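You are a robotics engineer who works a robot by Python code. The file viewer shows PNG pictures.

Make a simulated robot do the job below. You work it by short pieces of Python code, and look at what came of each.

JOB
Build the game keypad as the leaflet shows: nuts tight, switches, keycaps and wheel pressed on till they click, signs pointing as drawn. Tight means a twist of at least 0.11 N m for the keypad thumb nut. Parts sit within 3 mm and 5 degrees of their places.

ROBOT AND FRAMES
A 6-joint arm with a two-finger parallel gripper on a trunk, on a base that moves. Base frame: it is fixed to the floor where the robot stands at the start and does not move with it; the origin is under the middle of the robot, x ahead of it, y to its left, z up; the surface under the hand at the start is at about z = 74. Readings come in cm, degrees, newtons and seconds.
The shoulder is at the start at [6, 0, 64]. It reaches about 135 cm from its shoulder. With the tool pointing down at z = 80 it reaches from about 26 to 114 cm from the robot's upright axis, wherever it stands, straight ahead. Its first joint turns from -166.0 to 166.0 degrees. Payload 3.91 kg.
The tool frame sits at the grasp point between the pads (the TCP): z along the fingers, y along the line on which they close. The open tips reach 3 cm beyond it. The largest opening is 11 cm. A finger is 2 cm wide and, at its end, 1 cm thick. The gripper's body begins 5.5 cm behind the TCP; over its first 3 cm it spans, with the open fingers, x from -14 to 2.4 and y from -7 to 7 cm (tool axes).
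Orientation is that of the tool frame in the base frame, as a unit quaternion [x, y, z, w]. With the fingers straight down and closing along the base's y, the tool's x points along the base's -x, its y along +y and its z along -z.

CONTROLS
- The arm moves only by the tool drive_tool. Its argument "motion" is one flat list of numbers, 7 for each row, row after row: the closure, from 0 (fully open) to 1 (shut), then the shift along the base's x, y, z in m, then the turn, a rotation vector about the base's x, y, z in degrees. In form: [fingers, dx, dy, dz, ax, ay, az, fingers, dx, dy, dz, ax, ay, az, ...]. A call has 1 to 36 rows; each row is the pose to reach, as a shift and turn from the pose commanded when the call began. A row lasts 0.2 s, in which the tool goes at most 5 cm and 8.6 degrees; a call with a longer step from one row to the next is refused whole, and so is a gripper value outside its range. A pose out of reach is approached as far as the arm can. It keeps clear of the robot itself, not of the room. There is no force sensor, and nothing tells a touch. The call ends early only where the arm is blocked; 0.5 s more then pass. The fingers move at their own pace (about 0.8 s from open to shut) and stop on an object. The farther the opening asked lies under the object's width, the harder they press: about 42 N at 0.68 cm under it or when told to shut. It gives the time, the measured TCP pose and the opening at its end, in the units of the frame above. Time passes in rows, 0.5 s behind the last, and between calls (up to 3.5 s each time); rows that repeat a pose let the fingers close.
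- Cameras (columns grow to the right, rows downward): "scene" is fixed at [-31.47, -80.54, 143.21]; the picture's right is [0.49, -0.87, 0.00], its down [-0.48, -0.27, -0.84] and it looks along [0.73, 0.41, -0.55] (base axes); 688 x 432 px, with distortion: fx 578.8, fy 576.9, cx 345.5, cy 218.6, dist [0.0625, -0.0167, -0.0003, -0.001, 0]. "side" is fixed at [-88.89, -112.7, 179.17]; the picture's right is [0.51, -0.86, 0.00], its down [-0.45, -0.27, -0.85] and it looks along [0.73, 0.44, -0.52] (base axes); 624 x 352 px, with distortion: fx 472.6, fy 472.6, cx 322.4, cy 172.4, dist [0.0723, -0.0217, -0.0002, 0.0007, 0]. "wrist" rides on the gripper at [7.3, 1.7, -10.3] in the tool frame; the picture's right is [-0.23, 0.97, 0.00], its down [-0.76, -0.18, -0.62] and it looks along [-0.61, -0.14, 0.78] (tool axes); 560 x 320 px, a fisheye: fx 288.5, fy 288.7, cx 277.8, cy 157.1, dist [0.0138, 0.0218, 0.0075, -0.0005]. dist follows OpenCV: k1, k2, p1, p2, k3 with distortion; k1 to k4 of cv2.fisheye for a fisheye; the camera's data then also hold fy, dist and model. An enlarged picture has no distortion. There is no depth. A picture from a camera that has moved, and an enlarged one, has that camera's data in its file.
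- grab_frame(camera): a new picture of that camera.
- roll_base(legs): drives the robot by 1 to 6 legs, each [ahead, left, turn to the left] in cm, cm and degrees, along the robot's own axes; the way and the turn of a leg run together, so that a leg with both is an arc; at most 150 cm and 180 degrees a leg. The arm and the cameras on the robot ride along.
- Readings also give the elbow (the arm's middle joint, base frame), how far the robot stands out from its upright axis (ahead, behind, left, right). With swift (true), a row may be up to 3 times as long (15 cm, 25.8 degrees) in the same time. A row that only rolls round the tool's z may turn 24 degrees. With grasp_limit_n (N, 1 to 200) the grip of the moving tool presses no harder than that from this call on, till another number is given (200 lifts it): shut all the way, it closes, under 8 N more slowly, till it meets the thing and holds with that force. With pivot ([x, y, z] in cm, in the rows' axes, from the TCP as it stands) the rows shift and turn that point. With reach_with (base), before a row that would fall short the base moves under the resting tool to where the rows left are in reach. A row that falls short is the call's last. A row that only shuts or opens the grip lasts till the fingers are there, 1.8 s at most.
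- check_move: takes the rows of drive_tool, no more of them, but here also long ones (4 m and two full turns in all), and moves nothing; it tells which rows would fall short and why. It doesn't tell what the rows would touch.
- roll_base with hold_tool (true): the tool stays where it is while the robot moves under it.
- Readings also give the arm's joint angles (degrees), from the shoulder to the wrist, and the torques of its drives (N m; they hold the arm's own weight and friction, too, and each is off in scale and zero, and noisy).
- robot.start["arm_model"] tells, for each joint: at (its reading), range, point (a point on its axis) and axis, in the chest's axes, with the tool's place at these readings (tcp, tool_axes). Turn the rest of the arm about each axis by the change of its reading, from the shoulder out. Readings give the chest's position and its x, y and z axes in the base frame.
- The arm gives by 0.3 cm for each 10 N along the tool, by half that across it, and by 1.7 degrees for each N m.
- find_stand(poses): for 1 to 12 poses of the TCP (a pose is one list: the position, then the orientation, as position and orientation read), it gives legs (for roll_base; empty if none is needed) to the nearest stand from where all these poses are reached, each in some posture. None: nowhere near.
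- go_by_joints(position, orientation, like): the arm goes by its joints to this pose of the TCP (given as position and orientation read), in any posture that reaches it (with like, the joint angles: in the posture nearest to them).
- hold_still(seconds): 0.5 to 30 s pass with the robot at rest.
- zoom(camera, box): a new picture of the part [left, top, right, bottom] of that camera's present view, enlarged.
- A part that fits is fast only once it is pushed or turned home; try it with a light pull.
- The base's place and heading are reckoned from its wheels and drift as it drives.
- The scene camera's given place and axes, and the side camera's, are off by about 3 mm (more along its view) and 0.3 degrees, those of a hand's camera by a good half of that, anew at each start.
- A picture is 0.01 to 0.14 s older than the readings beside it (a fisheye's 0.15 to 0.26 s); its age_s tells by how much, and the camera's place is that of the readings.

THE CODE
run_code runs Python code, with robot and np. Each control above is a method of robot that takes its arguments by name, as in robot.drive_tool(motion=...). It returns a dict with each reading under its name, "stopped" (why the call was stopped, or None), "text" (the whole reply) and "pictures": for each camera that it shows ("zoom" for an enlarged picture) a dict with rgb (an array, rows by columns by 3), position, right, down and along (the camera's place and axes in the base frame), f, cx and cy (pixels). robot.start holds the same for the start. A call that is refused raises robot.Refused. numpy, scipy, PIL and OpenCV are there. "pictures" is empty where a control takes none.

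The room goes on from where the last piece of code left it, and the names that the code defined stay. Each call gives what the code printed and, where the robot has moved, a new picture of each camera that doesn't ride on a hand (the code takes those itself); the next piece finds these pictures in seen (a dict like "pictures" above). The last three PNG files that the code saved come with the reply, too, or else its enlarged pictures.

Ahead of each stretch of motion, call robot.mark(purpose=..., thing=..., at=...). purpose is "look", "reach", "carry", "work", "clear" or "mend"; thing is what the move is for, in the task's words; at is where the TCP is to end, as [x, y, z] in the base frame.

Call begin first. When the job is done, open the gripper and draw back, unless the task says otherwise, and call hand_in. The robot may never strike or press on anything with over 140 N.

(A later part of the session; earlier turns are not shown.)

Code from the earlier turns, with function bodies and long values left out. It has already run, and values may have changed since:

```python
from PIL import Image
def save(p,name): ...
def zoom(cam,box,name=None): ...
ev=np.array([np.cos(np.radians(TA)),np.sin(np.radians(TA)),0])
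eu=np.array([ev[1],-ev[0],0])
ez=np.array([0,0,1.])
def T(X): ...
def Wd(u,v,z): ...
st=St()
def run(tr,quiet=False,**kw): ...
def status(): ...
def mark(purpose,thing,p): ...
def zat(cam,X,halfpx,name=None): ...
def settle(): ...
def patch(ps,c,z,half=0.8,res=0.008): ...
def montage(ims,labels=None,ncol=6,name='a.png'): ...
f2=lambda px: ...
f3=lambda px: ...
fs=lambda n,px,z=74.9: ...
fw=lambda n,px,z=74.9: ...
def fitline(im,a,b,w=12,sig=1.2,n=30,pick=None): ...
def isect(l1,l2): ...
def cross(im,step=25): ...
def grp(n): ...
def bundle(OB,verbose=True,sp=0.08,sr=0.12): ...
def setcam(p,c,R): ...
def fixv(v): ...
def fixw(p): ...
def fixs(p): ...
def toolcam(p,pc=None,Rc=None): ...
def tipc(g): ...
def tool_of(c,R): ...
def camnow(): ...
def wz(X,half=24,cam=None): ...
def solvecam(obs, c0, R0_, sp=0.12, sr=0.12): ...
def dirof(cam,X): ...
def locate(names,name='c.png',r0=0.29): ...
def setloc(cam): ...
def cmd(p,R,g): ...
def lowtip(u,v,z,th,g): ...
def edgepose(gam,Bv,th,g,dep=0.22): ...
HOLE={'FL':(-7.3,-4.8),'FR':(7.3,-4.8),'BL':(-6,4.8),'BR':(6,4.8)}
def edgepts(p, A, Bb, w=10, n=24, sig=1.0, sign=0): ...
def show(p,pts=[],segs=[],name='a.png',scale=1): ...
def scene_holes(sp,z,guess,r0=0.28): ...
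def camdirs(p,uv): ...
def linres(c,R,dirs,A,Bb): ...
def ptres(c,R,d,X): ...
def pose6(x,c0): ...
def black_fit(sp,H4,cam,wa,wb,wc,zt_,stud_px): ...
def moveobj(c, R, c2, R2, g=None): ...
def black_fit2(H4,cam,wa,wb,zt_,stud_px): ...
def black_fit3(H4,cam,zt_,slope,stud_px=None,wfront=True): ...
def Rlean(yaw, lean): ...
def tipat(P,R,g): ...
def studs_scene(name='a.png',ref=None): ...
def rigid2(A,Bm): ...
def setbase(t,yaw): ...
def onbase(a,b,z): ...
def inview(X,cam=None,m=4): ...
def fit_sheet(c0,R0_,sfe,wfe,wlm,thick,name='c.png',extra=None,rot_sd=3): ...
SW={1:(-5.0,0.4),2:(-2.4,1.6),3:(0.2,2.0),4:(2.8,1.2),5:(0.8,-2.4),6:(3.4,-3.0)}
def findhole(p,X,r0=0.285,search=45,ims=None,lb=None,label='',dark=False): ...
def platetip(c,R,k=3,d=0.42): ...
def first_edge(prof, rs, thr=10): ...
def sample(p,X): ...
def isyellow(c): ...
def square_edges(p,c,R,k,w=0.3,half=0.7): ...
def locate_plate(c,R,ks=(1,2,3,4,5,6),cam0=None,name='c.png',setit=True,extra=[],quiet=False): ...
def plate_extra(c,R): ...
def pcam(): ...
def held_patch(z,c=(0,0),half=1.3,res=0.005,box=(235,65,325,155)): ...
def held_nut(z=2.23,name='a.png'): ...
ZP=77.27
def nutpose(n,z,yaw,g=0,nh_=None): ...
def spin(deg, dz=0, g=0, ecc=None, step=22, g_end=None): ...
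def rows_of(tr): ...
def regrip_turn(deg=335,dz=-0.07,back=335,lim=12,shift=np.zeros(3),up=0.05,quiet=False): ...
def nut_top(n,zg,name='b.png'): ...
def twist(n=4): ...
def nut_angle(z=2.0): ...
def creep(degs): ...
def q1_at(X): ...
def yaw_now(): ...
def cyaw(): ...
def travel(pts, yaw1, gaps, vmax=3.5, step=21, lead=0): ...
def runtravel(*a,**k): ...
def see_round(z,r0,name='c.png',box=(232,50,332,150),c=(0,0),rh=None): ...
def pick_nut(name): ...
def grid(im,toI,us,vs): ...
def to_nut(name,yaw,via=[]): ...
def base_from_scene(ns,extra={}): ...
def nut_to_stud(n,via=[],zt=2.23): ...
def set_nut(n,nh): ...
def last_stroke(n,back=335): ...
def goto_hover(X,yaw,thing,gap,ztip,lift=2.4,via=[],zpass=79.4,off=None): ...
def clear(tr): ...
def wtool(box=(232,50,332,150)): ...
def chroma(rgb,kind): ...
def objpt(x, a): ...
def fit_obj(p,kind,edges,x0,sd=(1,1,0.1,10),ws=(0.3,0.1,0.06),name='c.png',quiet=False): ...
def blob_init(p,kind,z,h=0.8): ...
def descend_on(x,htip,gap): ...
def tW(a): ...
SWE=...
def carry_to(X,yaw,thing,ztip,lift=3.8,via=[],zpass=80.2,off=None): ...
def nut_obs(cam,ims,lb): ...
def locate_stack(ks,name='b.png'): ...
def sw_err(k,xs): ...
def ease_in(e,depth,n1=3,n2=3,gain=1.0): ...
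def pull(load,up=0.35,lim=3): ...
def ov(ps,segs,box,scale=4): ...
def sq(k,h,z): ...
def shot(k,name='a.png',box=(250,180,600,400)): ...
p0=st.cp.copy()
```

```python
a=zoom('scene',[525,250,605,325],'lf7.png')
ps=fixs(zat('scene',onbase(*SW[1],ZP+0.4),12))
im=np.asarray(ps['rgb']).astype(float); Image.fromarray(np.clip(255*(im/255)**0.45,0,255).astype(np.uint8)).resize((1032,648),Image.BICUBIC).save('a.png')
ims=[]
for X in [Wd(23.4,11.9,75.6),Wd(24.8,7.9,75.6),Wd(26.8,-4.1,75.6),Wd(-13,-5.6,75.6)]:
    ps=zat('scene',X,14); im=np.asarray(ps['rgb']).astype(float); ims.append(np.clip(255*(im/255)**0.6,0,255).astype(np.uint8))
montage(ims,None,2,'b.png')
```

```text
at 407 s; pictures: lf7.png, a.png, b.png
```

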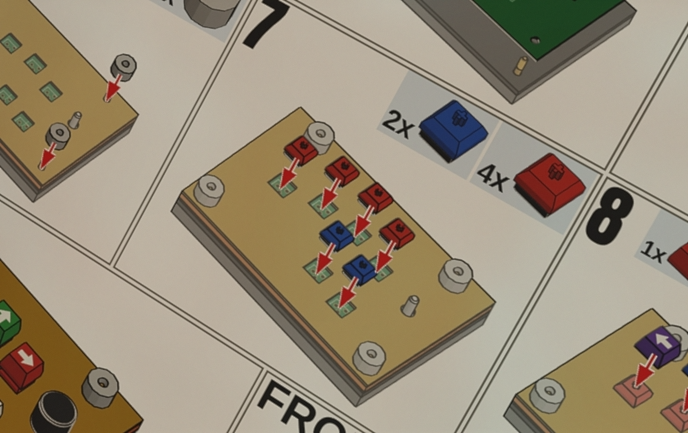

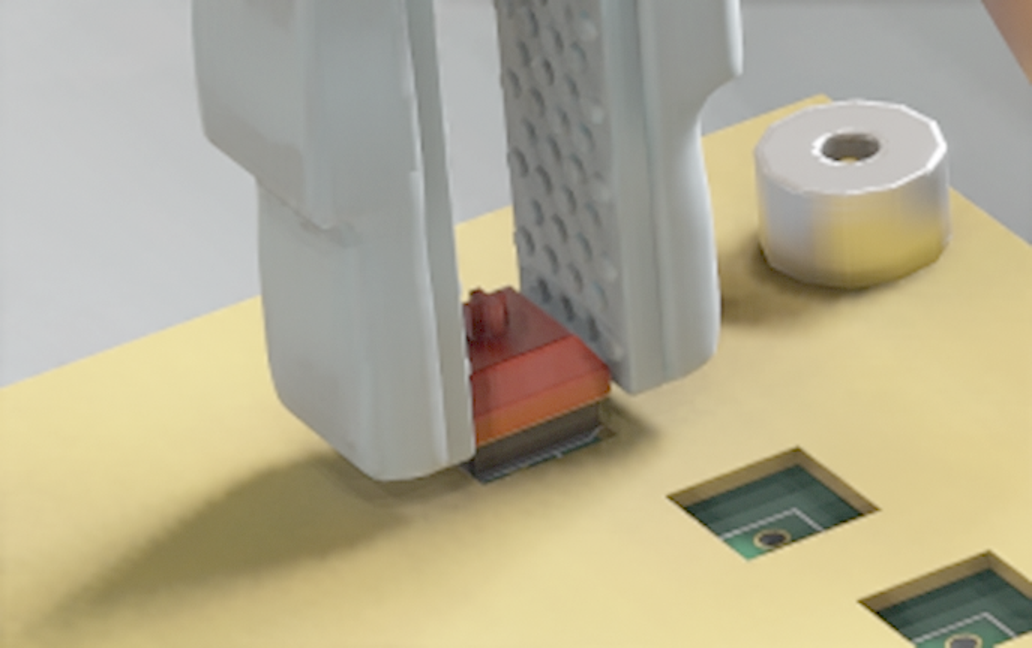

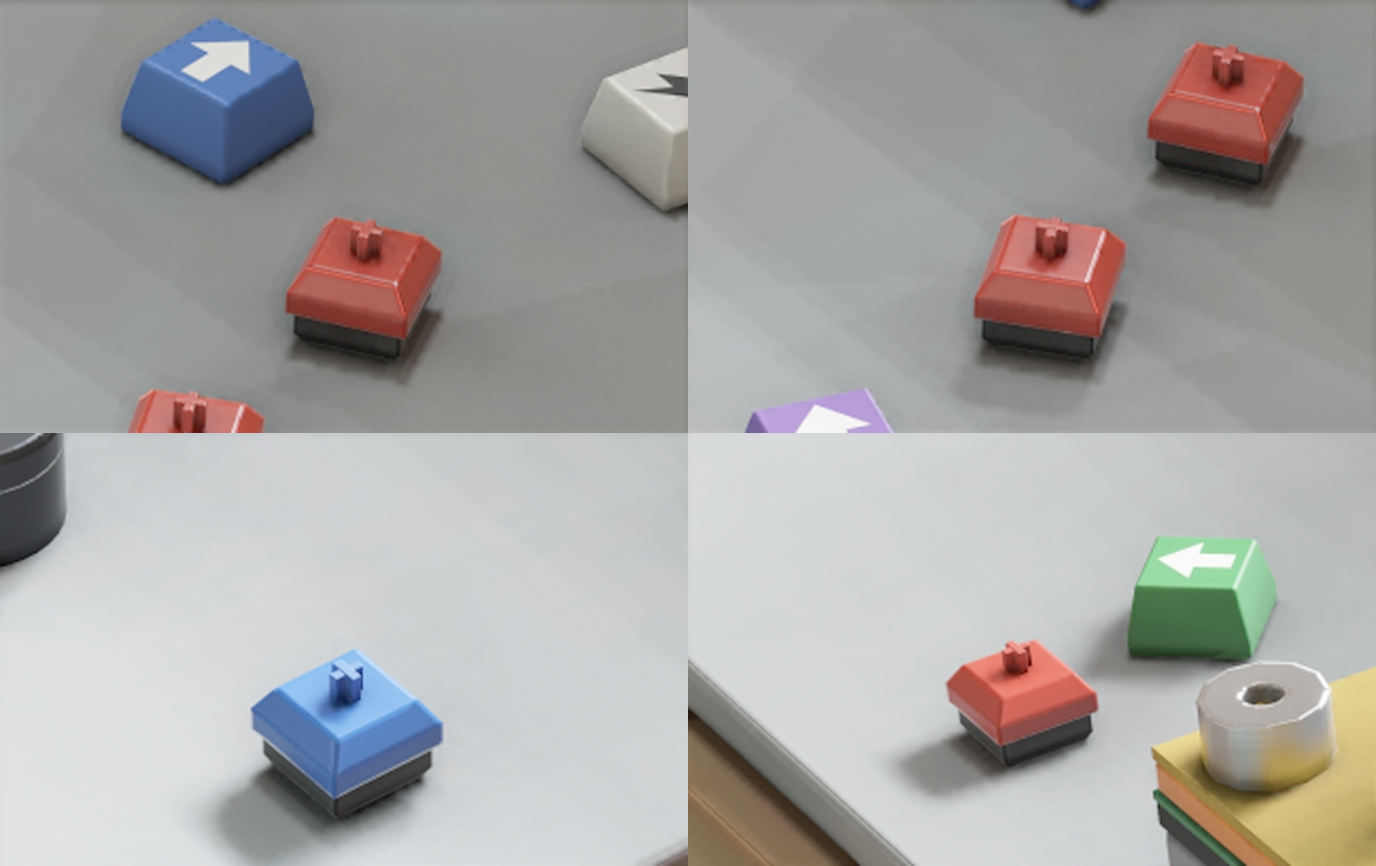

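```python
cam=locate_stack([],name=None); a0=T(st.ap); print(a0)
tgt=np.array([-4.647,0.536])
d=tgt-a0[:2]; print(d)
mark('mend','red switch S1',st.p+0.3*ez)
p0=st.cp.copy(); dd=d[0]*eu+d[1]*ev
run([(p0+0.2*ez+0.2*dd,st.cR,0),(p0+0.45*ez+0.6*dd,st.cR,0),(p0+0.5*ez+dd,st.cR,0)],grasp_limit_n=30,quiet=True); settle(); status()
cam=locate_stack([],name=None); print(T(st.ap))
shot(1,box=(250,130,600,400)); save(wtool(),'c.png')
```

```text
nuts 2 [0.012 0.01 ] edges [] corr [-0.045 -0.038  0.029  0.002  0.042  0.067]
actual tcp [-4.678  0.479 80.909] off uvz [-0.084 -0.223  0.413] rot off uvz [ 0.12  -0.147  0.294]
[-4.678  0.479 80.909]
[0.031 0.057]
t 408.9 tcp [-4.748  0.452 81.3  ] err [-0.185 -0.307  0.304] rot err [0.041 0.075 0.226] gap 1.44 q [  1.5  13.3 101.3   0.2  65.  110.8] tq [  0.56 -31.55 -12.97   0.23  -0.25  -0.04]
nuts 2 [0.006 0.006] edges [] corr [ 0.07  -0.029 -0.004  0.004  0.001  0.048]
actual tcp [-4.707  0.622 81.343] off uvz [-0.143 -0.136  0.347] rot off uvz [-0.018 -0.005  0.313]
[-4.707  0.622 81.343]
at 409 s; pictures: scene, side, a.png, c.png
```

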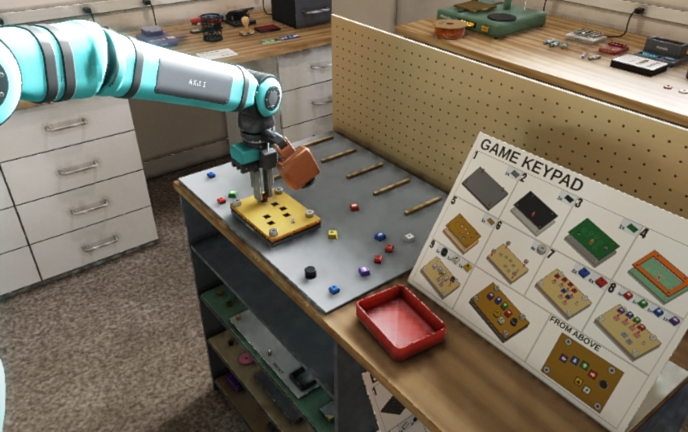

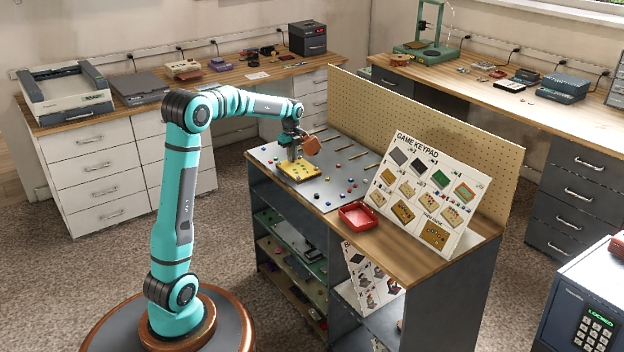

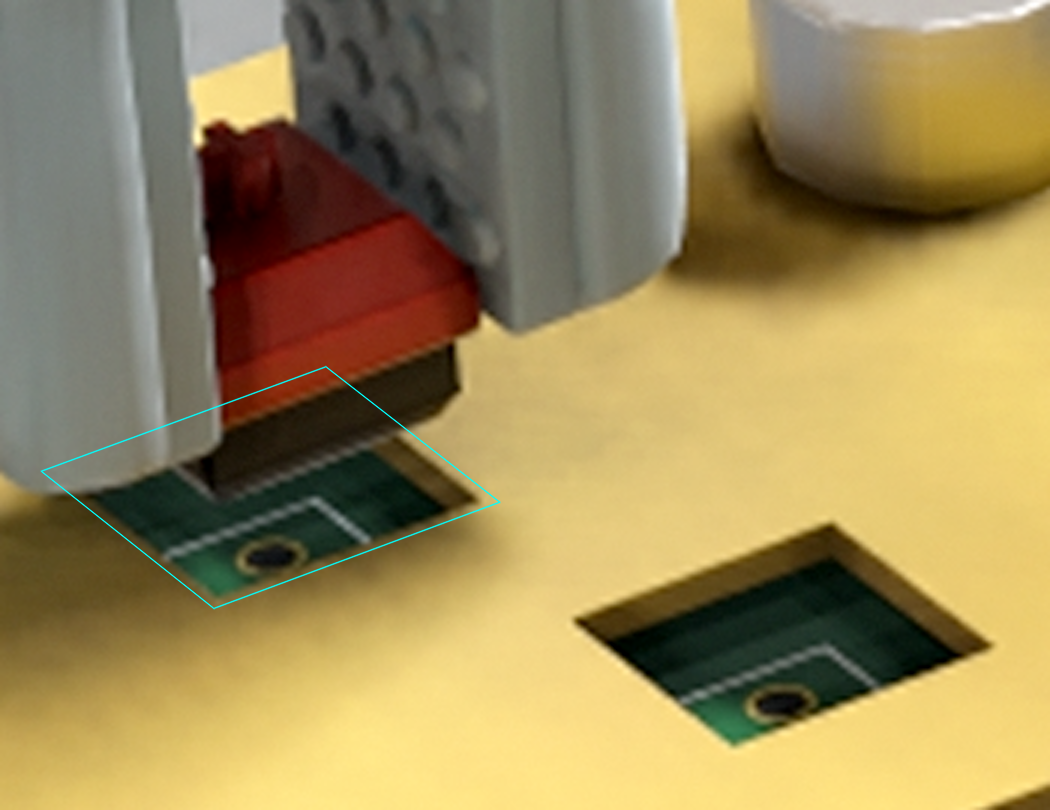

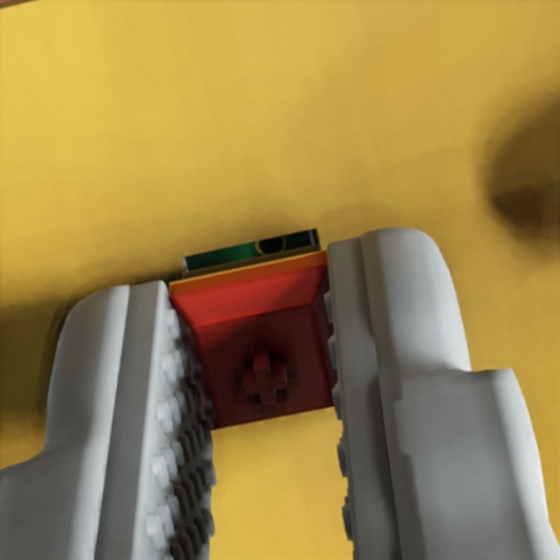

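```python
mark('carry','red switch S1',st.p-0.75*ez)
p0=st.cp.copy(); dd=0.04*eu-0.02*ev
run([(p0-0.15*ez+0.6*dd,st.cR,0),(p0-0.35*ez+dd,st.cR,0),(p0-0.55*ez+dd,st.cR,0),(p0-0.72*ez+dd,st.cR,0)],quiet=True); settle(); status()
shot(1,'b.png')
p0=st.cp.copy()
mark('work','red switch S1',st.p+0.3*ez)
run([(p0,st.cR,2.0),(p0+0.4*ez,st.cR,2.0),(p0+0.8*ez,st.cR,2.0)],quiet=True); settle(); status()
shot(1); save(wtool(),'c.png')
cam=locate_stack([],name=None)
```

```text
t 410.6 tcp [-4.54   0.474 80.53 ] err [-0.017 -0.265  0.254] rot err [ 0.105 -0.021  0.226] gap 1.44 q [  1.6  13.4 101.9   0.3  64.2 110.6] tq [  2.25 -31.44 -12.71  -0.18  -0.1    0.02]
t 412.8 tcp [-4.619  0.506 81.38 ] err [-0.096 -0.233  0.304] rot err [0.041 0.075 0.226] gap 2.05 q [  1.6  13.3 101.1   0.3  65.3 110.6] tq [  1.64 -32.25 -12.19   0.24  -0.22   0.03]
nuts 2 [0.006 0.006] edges [] corr [0.039 0.053 0.027 0.01  0.013 0.031]
actual tcp [-4.586  0.665 81.47 ] off uvz [-0.063 -0.074  0.394] rot off uvz [-0.083  0.038  0.328]
at 413 s; pictures: scene, side, b.png, a.png, c.png
```

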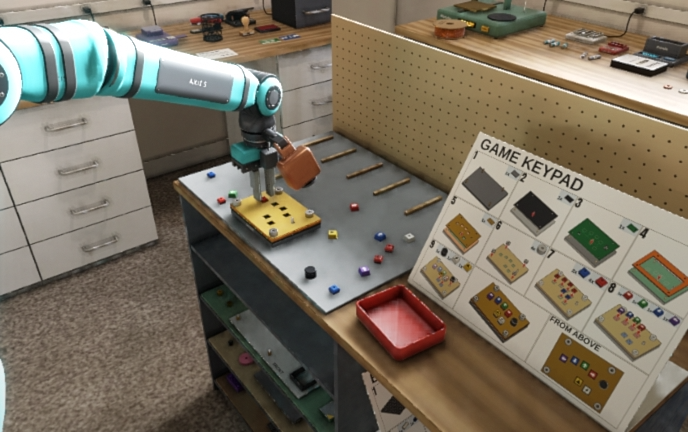

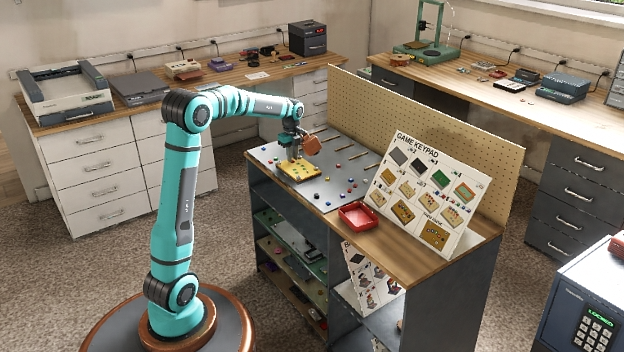

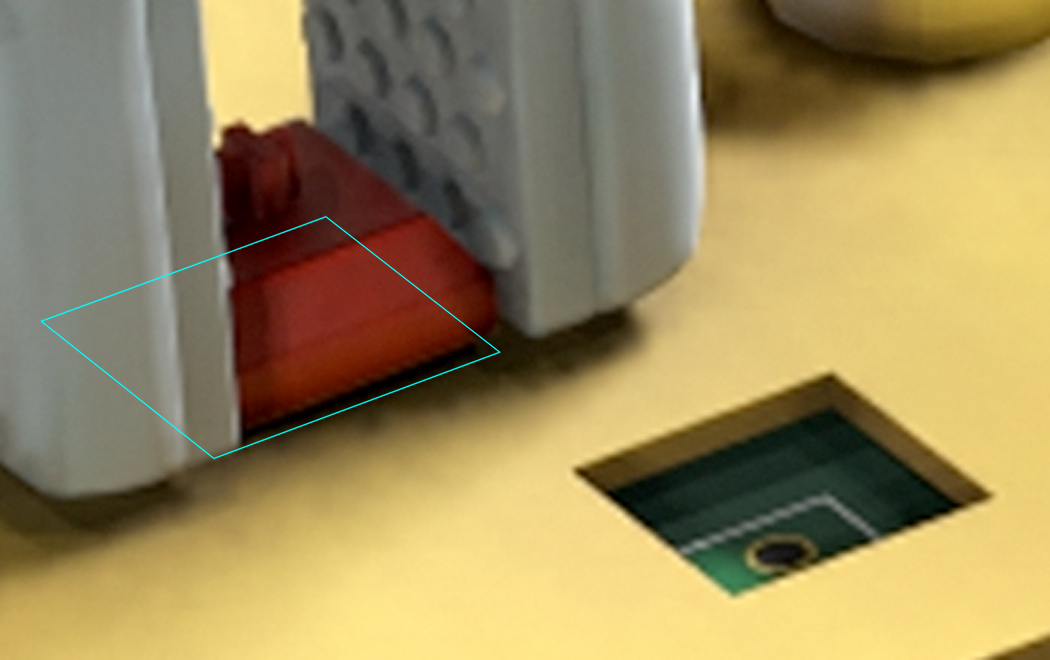

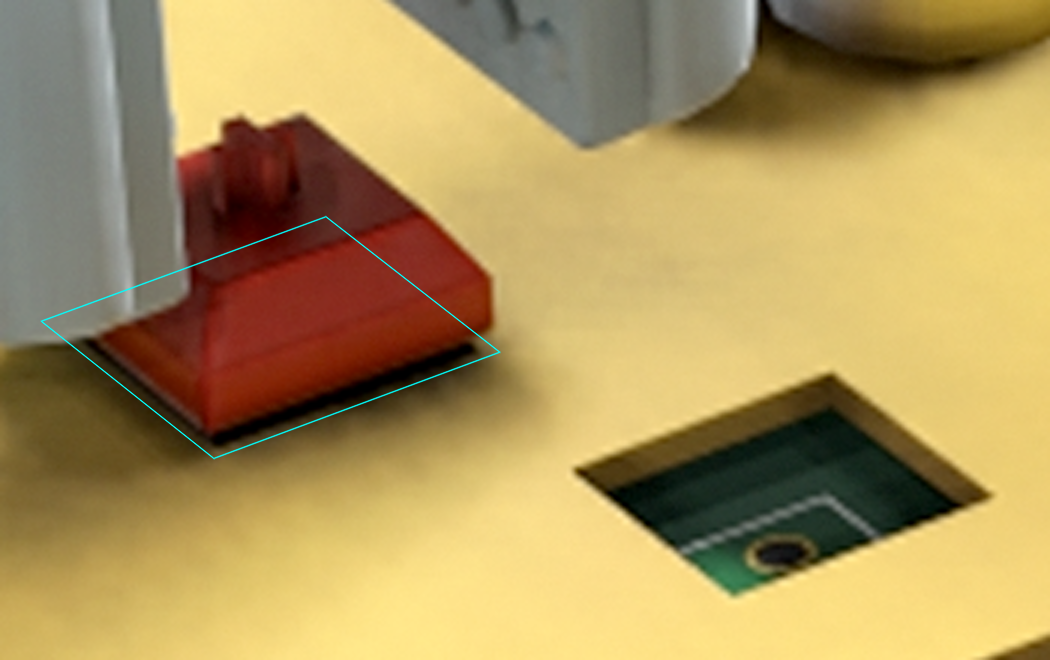

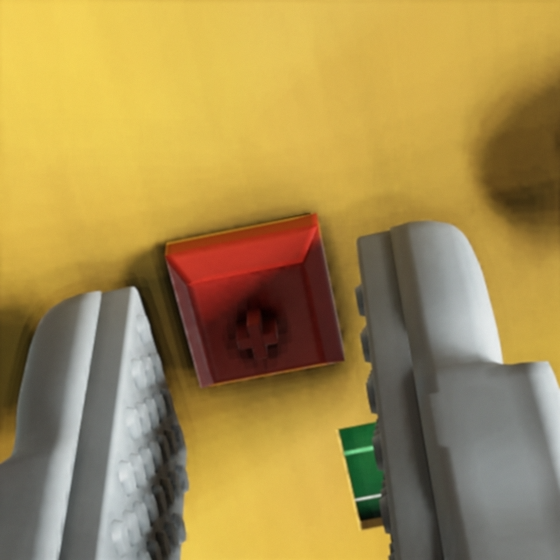

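```python
p0=st.cp.copy(); dd=-0.04*eu-0.10*ev
mark('work','red switch S1',st.p-0.43*ez+dd)
run([(p0+dd,st.cR,0.66),(p0+dd-0.1*ez,st.cR,0.66),(p0+dd-0.3*ez,st.cR,0.66)]+[(p0+dd-d*ez,st.cR,0.66) for d in (0.6,0.95,1.3,1.6)],quiet=True); settle(); status()
shot(1); save(wtool(),'c.png')
```

```text
t 415.1 tcp [-4.578  0.382 80.81 ] err [-0.014 -0.257  1.334] rot err [-0.499 -0.148  0.32 ] gap 0.64 q [  1.4  13.5 101.6  -0.3  64.4 111.1] tq [ -0.63 -14.21  -3.3    0.68  -0.97   0.01]
at 415 s; pictures: scene, side, a.png, c.png
```

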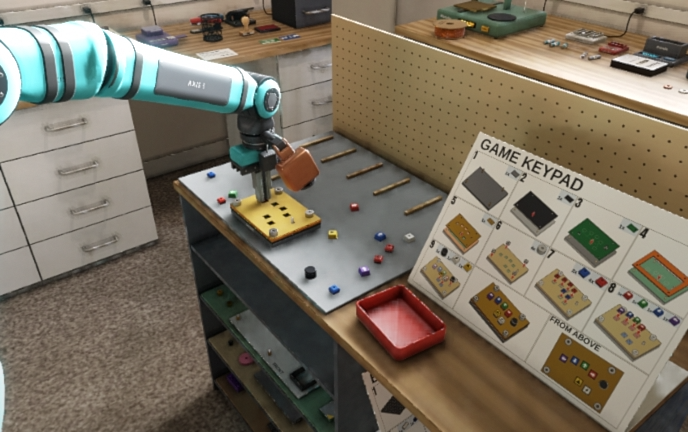

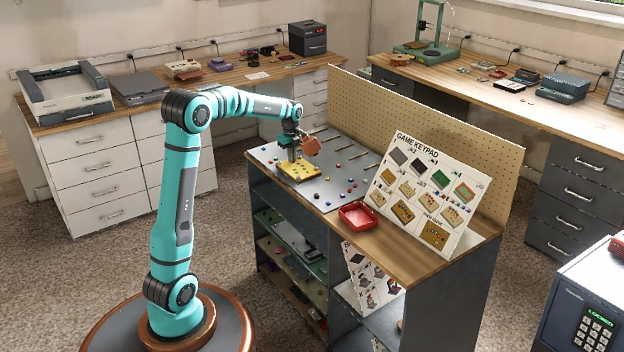

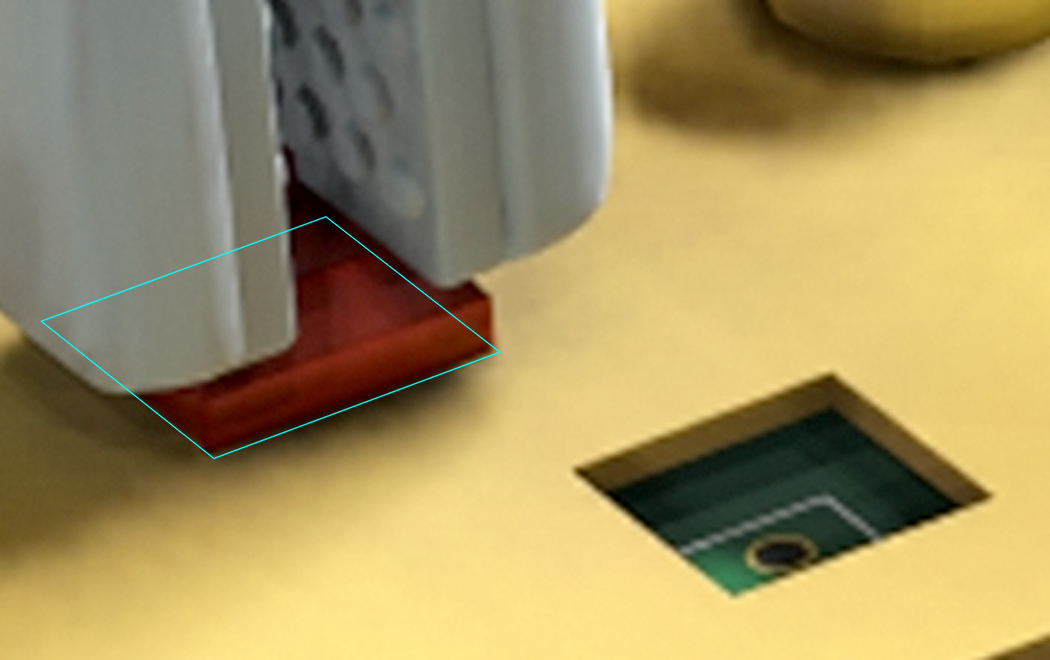

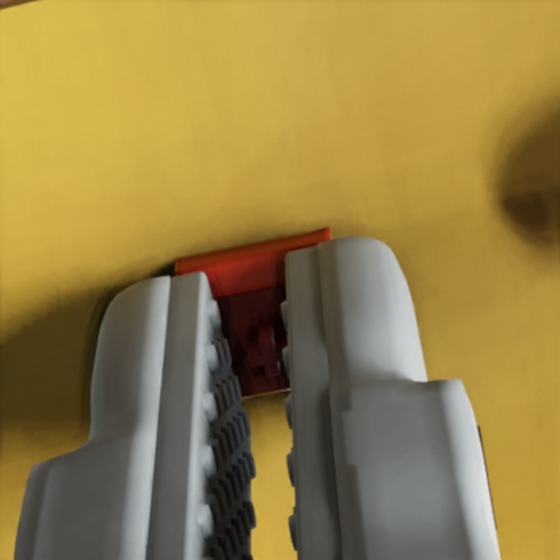

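```python
p0=st.cp.copy(); dd=0.08*ev
mark('work','red switch S1',st.p-0.45*ez+dd)
run([(p0+0.55*ez,st.cR,0.66),(p0+1.1*ez+0.5*dd,st.cR,0.66),(p0+1.2*ez+dd,st.cR,0.66),(p0+1.2*ez+dd,st.cR,1.95),(p0+0.95*ez+dd,st.cR,1.95),(p0+0.68*ez+dd,st.cR,1.95)],quiet=True); settle(); status()
shot(1); save(wtool(),'c.png')
```

```text
t 417.4 tcp [-4.622  0.591 80.52 ] err [-0.059 -0.127  0.364] rot err [0.168 0.297 0.322] gap 1.94 q [  1.6  13.7 101.7   0.3  64.5 110.6] tq [  1.15 -32.28 -12.65   0.18  -0.2   -0.01]
at 417 s; pictures: scene, side, a.png, c.png
```

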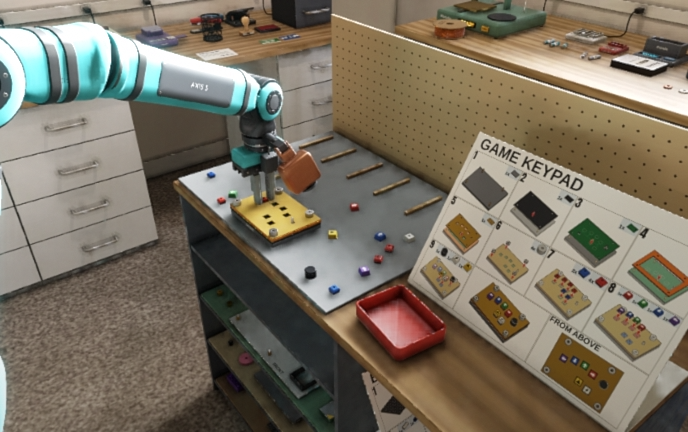

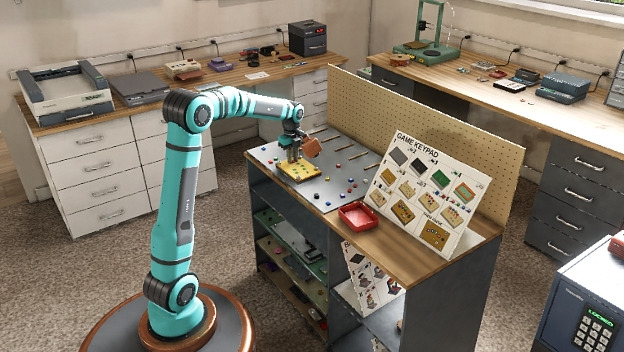

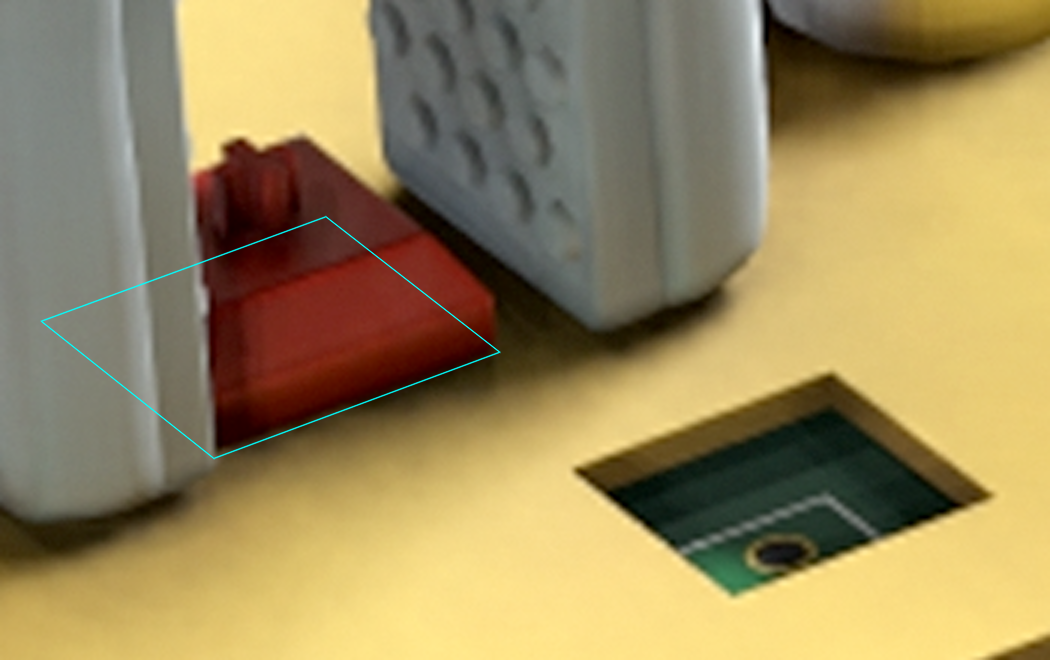

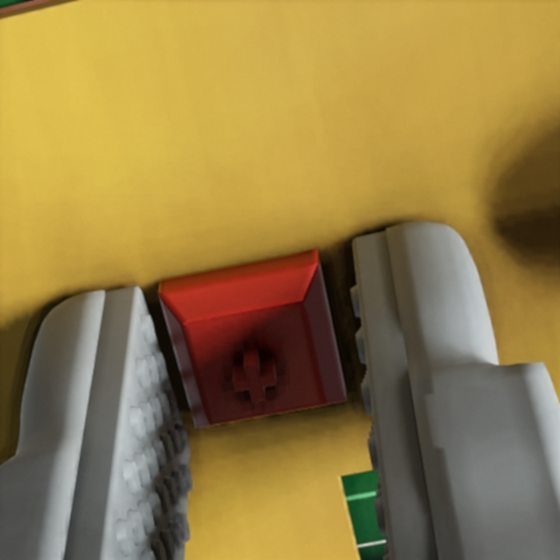

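```python
p0=st.cp.copy(); dd=-0.08*ev
run([(p0+0.5*dd,st.cR,1.95),(p0+dd,st.cR,1.95),(p0+dd,st.cR,1.95),(p0+dd,st.cR,0)],grasp_limit_n=3,quiet=True); settle(); status()
shot(1,'b.png')
p0=st.cp.copy()
run([(p0+d*ez,st.cR,0) for d in (0.12,0.24,0.36)]); settle(); status()
shot(1); save(wtool(),'c.png')
```

```text
t 420.3 tcp [-4.64   0.324 80.45 ] err [-0.076 -0.315  0.294] rot err [ 0.105 -0.021  0.226] gap 1.52 q [  1.5  13.5 101.9   0.3  64.2 110.6] tq [  0.04 -29.83 -12.34   0.69  -0.32   0.07]
t 421.4 tcp [-4.663  0.249 80.68 ] err [-0.099 -0.39   0.164] rot err [ 0.232 -0.211  0.226] gap 1.52 q [  1.6  13.3 101.8   0.5  64.3 110.6] tq [  0.48 -32.35 -13.13   0.35   0.06   0.  ]
t 421.9 tcp [-4.663  0.249 80.69 ] err [-0.099 -0.39   0.174] rot err [ 0.263 -0.052  0.226] gap 1.52 q [  1.6  13.3 101.8   0.5  64.4 110.6] tq [  1.02 -31.4  -12.3    0.22   0.04  -0.05]
at 422 s; pictures: scene, side, b.png, a.png, c.png
```

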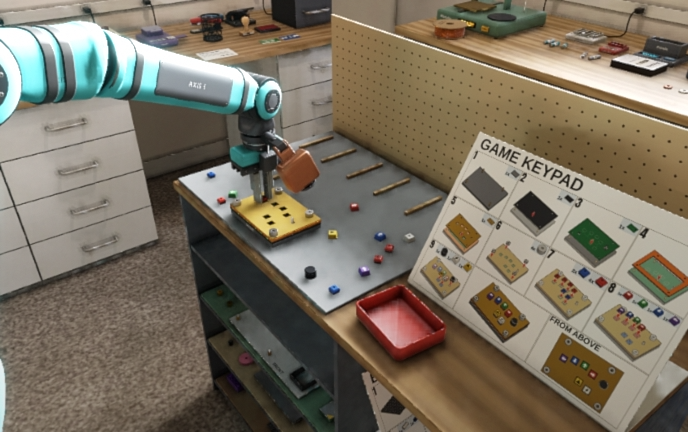

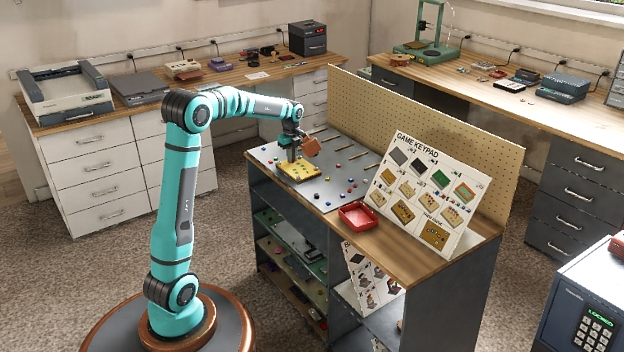

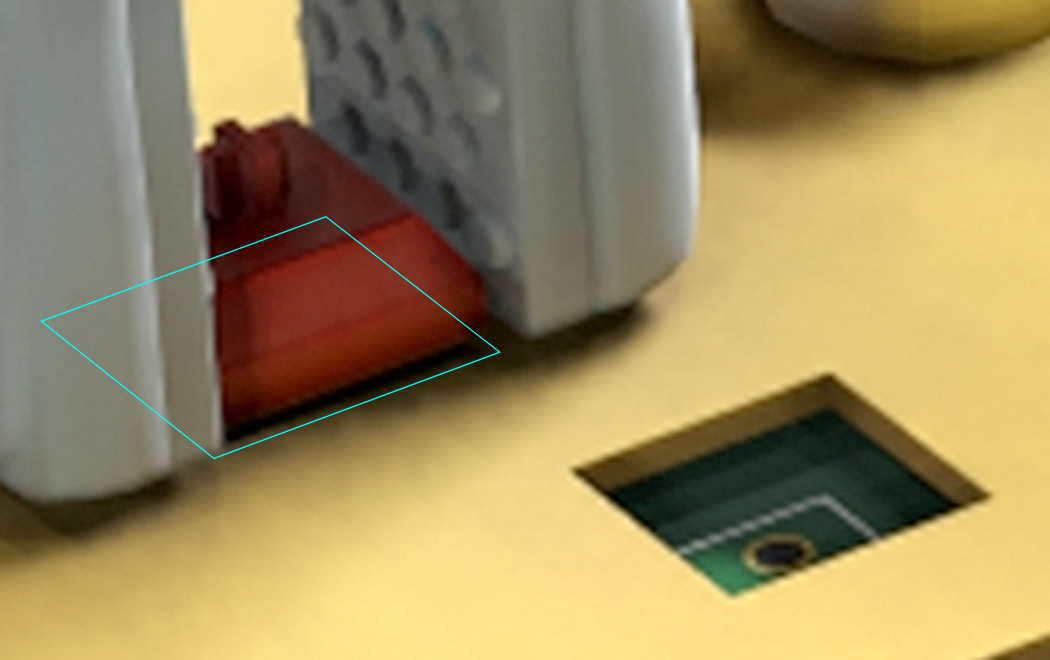

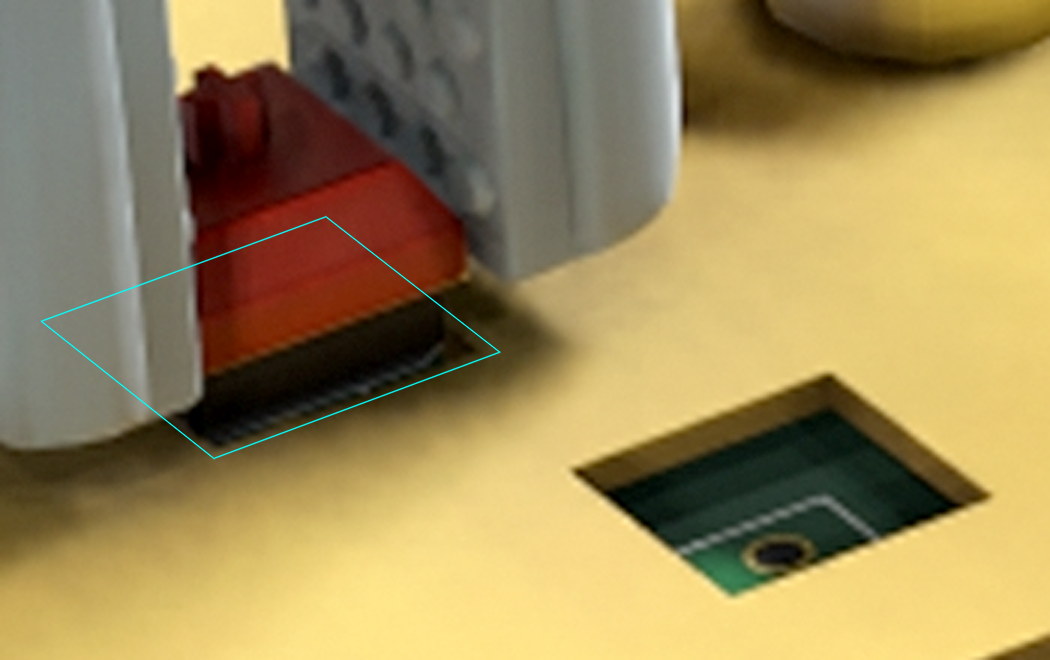

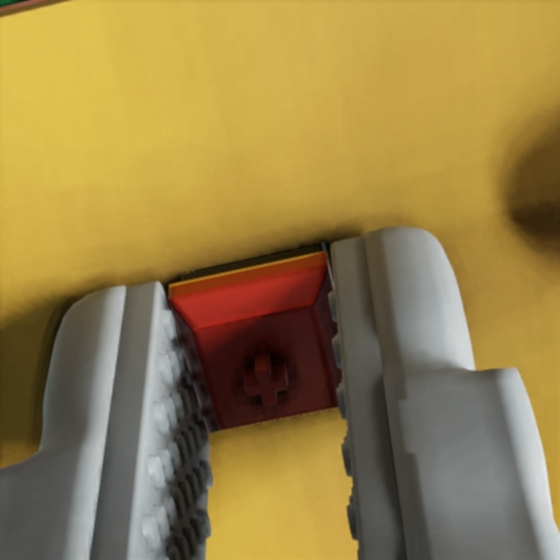

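```python
mark('mend','red switch S1',st.p+0.4*ez)
p0=st.cp.copy(); dd=0.06*ev
run([(p0+0.2*ez+0.4*dd,st.cR,0),(p0+0.4*ez+dd,st.cR,0)],grasp_limit_n=42,quiet=True); settle(); status()
cam=locate_stack([],name=None)
shot(1,box=(250,130,600,400)); save(wtool(),'c.png')
```

```text
t 423.2 tcp [-4.638  0.216 80.97 ] err [-0.074 -0.483  0.054] rot err [ 0.263 -0.052  0.226] gap 1.4 q [  1.6  13.2 101.5   0.5  64.8 110.6] tq [  0.78 -31.63 -13.01   0.21  -0.2   -0.07]
nuts 2 [0.009 0.008] edges [] corr [ 0.068 -0.034  0.056 -0.01   0.016  0.044]
actual tcp [-4.685  0.501 81.175] off uvz [-0.121 -0.198  0.259] rot off uvz [0.01  0.207 0.337]
at 423 s; pictures: scene, side, a.png, c.png
```

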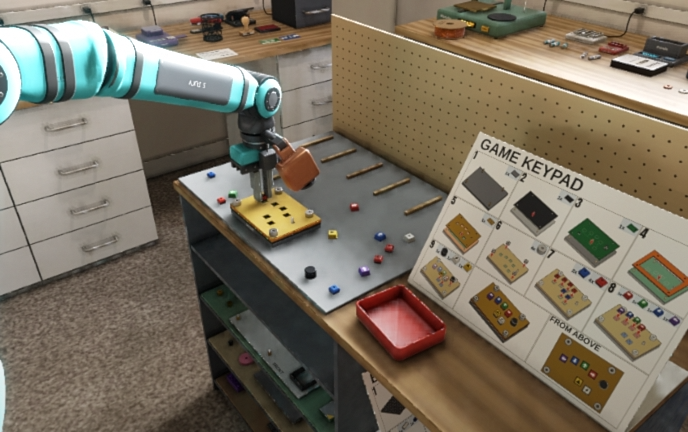

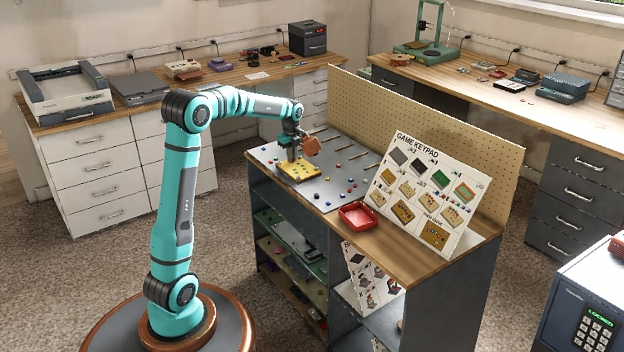

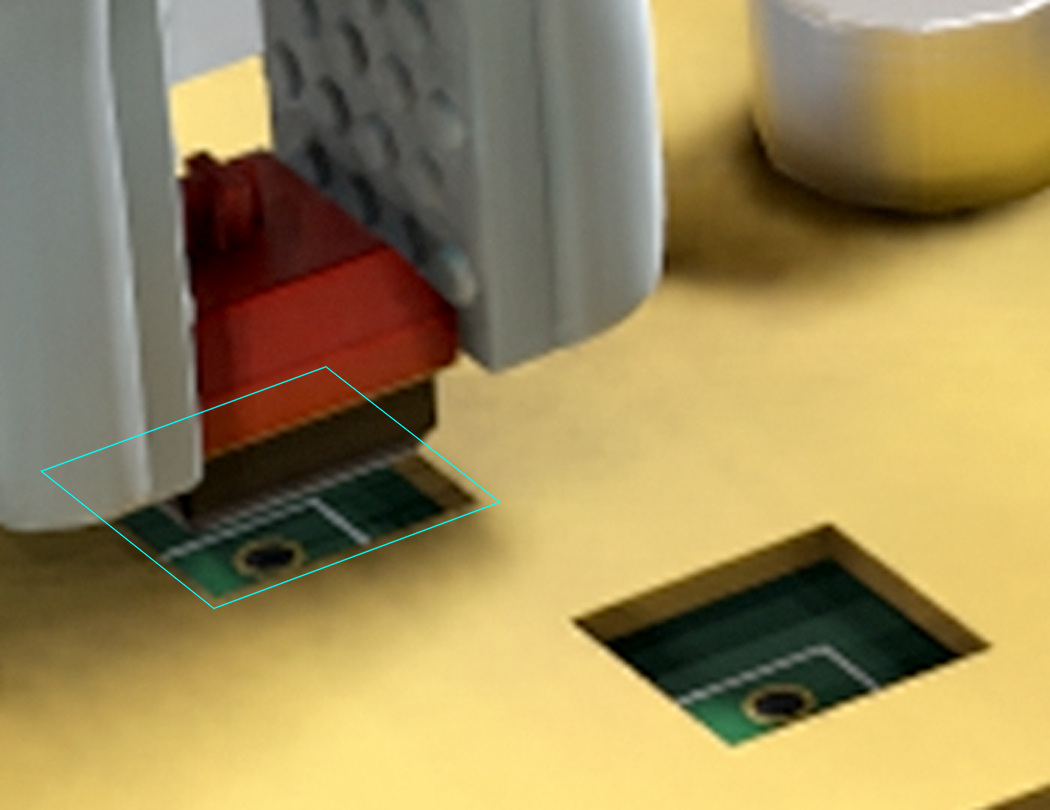

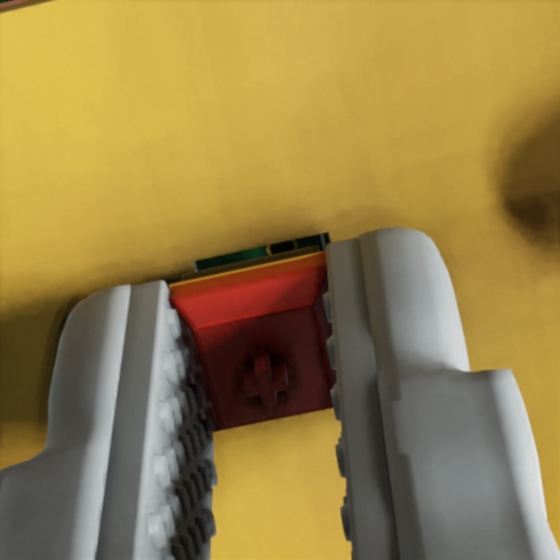

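```python
mark('work','red switch S1',st.p-0.75*ez)
p0=st.cp.copy(); dd=0.07*eu+0.08*ev
run([(p0-0.1*ez+0.6*dd,st.cR,0)]+[(p0-d*ez+dd,st.cR,0) for d in (0.25,0.45,0.7,0.95,1.2)],quiet=True); settle(); status()
shot(1,'b.png')
p0=st.cp.copy()
run([(p0,st.cR,0),(p0+0.15*ez,st.cR,0),(p0+0.3*ez,st.cR,0)]+[(p0+d*ez,st.cR,0) for d in (0.45,0.6,0.75,0.9)],grasp_limit_n=2.5,quiet=True); settle(); status()
shot(1); save(wtool(),'c.png')
```

```text
t 425.1 tcp [-4.685  0.457 80.28 ] err [-0.192 -0.322  0.564] rot err [-0.054  0.011  0.226] gap 1.4 q [  1.5  13.6 101.9   0.1  64.1 110.7] tq [  1.39 -25.34  -9.96  -0.03  -0.99   0.08]
t 428.1 tcp [-4.727  0.428 80.91 ] err [-0.234 -0.351  0.294] rot err [-0.086  0.266 -0.092] gap 0.31 q [  1.5  13.5 101.3   0.1  65.  111.1] tq [  2.65 -30.25 -12.24  -0.28  -0.64  -0.03]
at 428 s; pictures: scene, side, b.png, a.png, c.png
```

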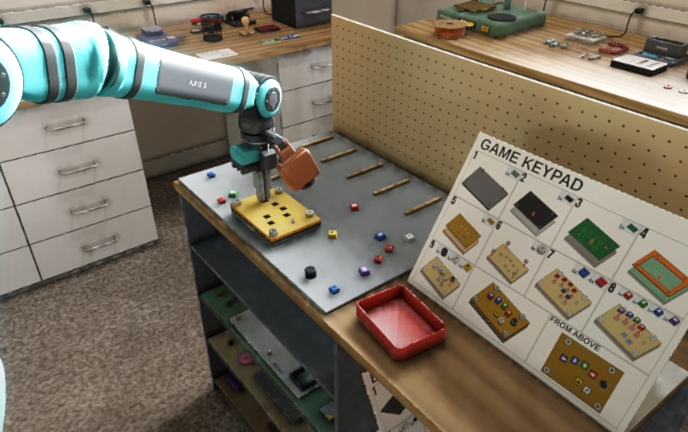

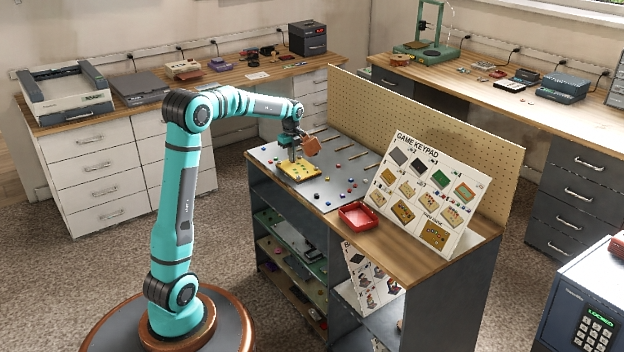

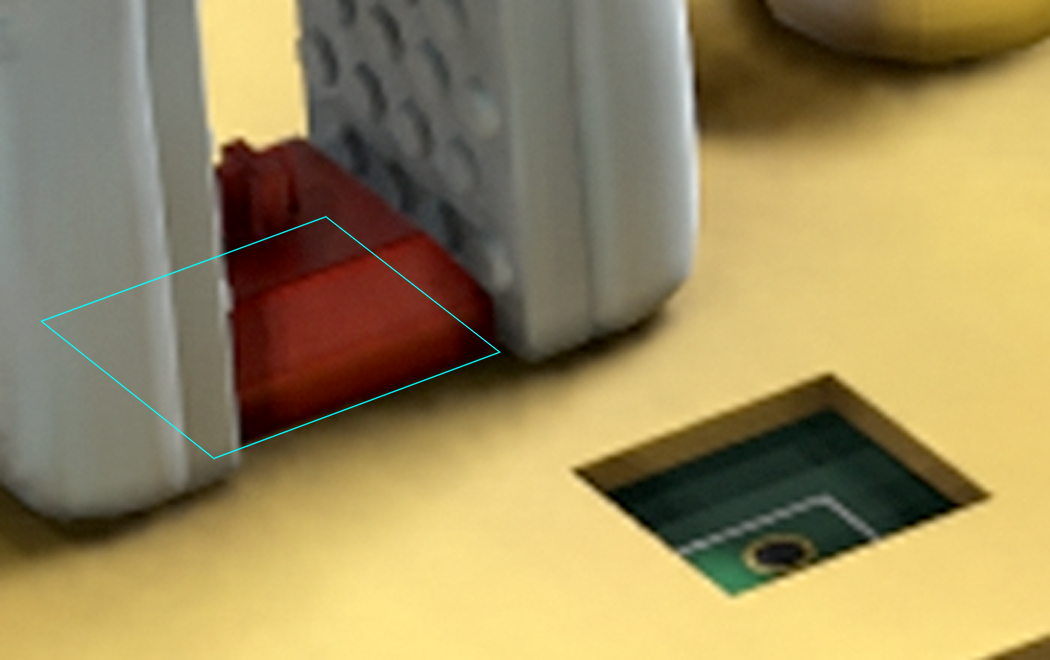

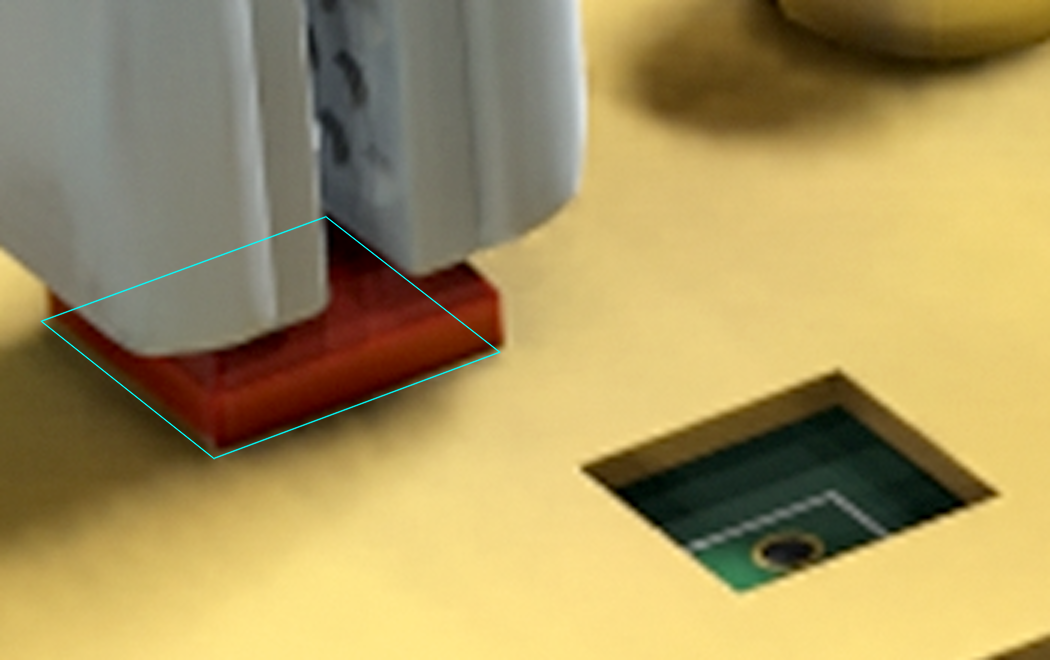

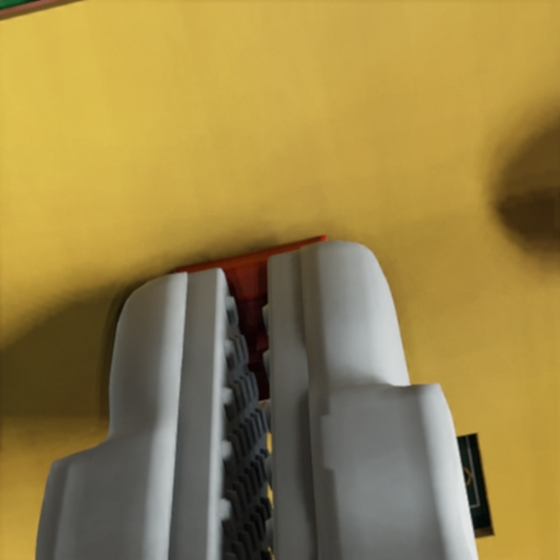

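```python
print(HOLE, st.off, T(st.off+Wd(0,0,0)))
def goto_hover(X,yaw,thing,gap,ztip,lift=2.0,via=[],zpass=79.4,off=None,g0=None,lim=30):
    if off is not None: st.off=off
    mark('reach',thing,np.r_[X[:2],ztip+1.5])
    pre=[]
    if g0: pre=[(st.cp.copy(),st.cR.copy(),g0)]; st.cg=g0
    tipnow=st.cp+st.off-3*ez; dirn=(via[-1] if via else tipnow)-X; dirn[2]=0; L=np.linalg.norm(dirn); dirn/=L
    pts=[tipnow+lift*ez]+via+[np.r_[X[:2],zpass]+min(1.2,L/4)*dirn,np.r_[X[:2],ztip]]
    tr=pre+travel(pts,yaw,[gap]*len(pts),step=8.2)
    clear(tr); run(tr,quiet=True,grasp_limit_n=lim); settle(); status()
# where is R2 now, by the scene camera
def scene_part(X,kind,z,half=12):
    ps=fixs(zat('scene',np.r_[X[:2],z],half)); im,toW,toI=patch(ps,X,z,half=1.6,res=0.01); return im
ims=[cross(scene_part(Wd(u,v,0),'red',z),50) for u,v,z in ((-13,-5.6,75.95),(23.4,11.9,76.0),(24.8,7.9,76.0),(26.8,-4.1,76.0),(-25.2,-1.9,75.95))]
montage(ims,['R2','R3','R4','B2','B1'],5,'b.png')
goto_hover(Wd(-13,-5.6,0),0,'red switch for S2',2.7,77.0,g0=1.2,off=-0.08*eu-0.2*ev+0.3*ez)
p=wtool(); x=fit_obj(p,'red',SWE,blob_init(p,'red',5.1),name='c.png')
shot(1)
```

```text
{'FL': (-7.3, -4.8), 'FR': (7.3, -4.8), 'BL': (-6, 4.8), 'BR': (6, 4.8)} [-0.135  0.188  0.259] [-0.121 -0.198  0.259]
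clear of leaflet 24.2 pegboard 27.0
t 432.9 tcp [-12.966  -5.67   79.71 ] err [-0.046 -0.27   0.01 ] rot err [-0.091  0.067 -0.107] gap 2.64 q [ -6.8  12.  104.6   0.1  63.1  29.7] tq [  0.73 -30.99 -12.48   0.28  -0.34  -0.05]
obj [-0.137  0.285  4.974 -0.462] edge med [ 0.006 -0.003 -0.003  0.003] mad [0.006 0.003 0.003 0.003]
at 433 s; pictures: scene, side, b.png, c.png, a.png
```

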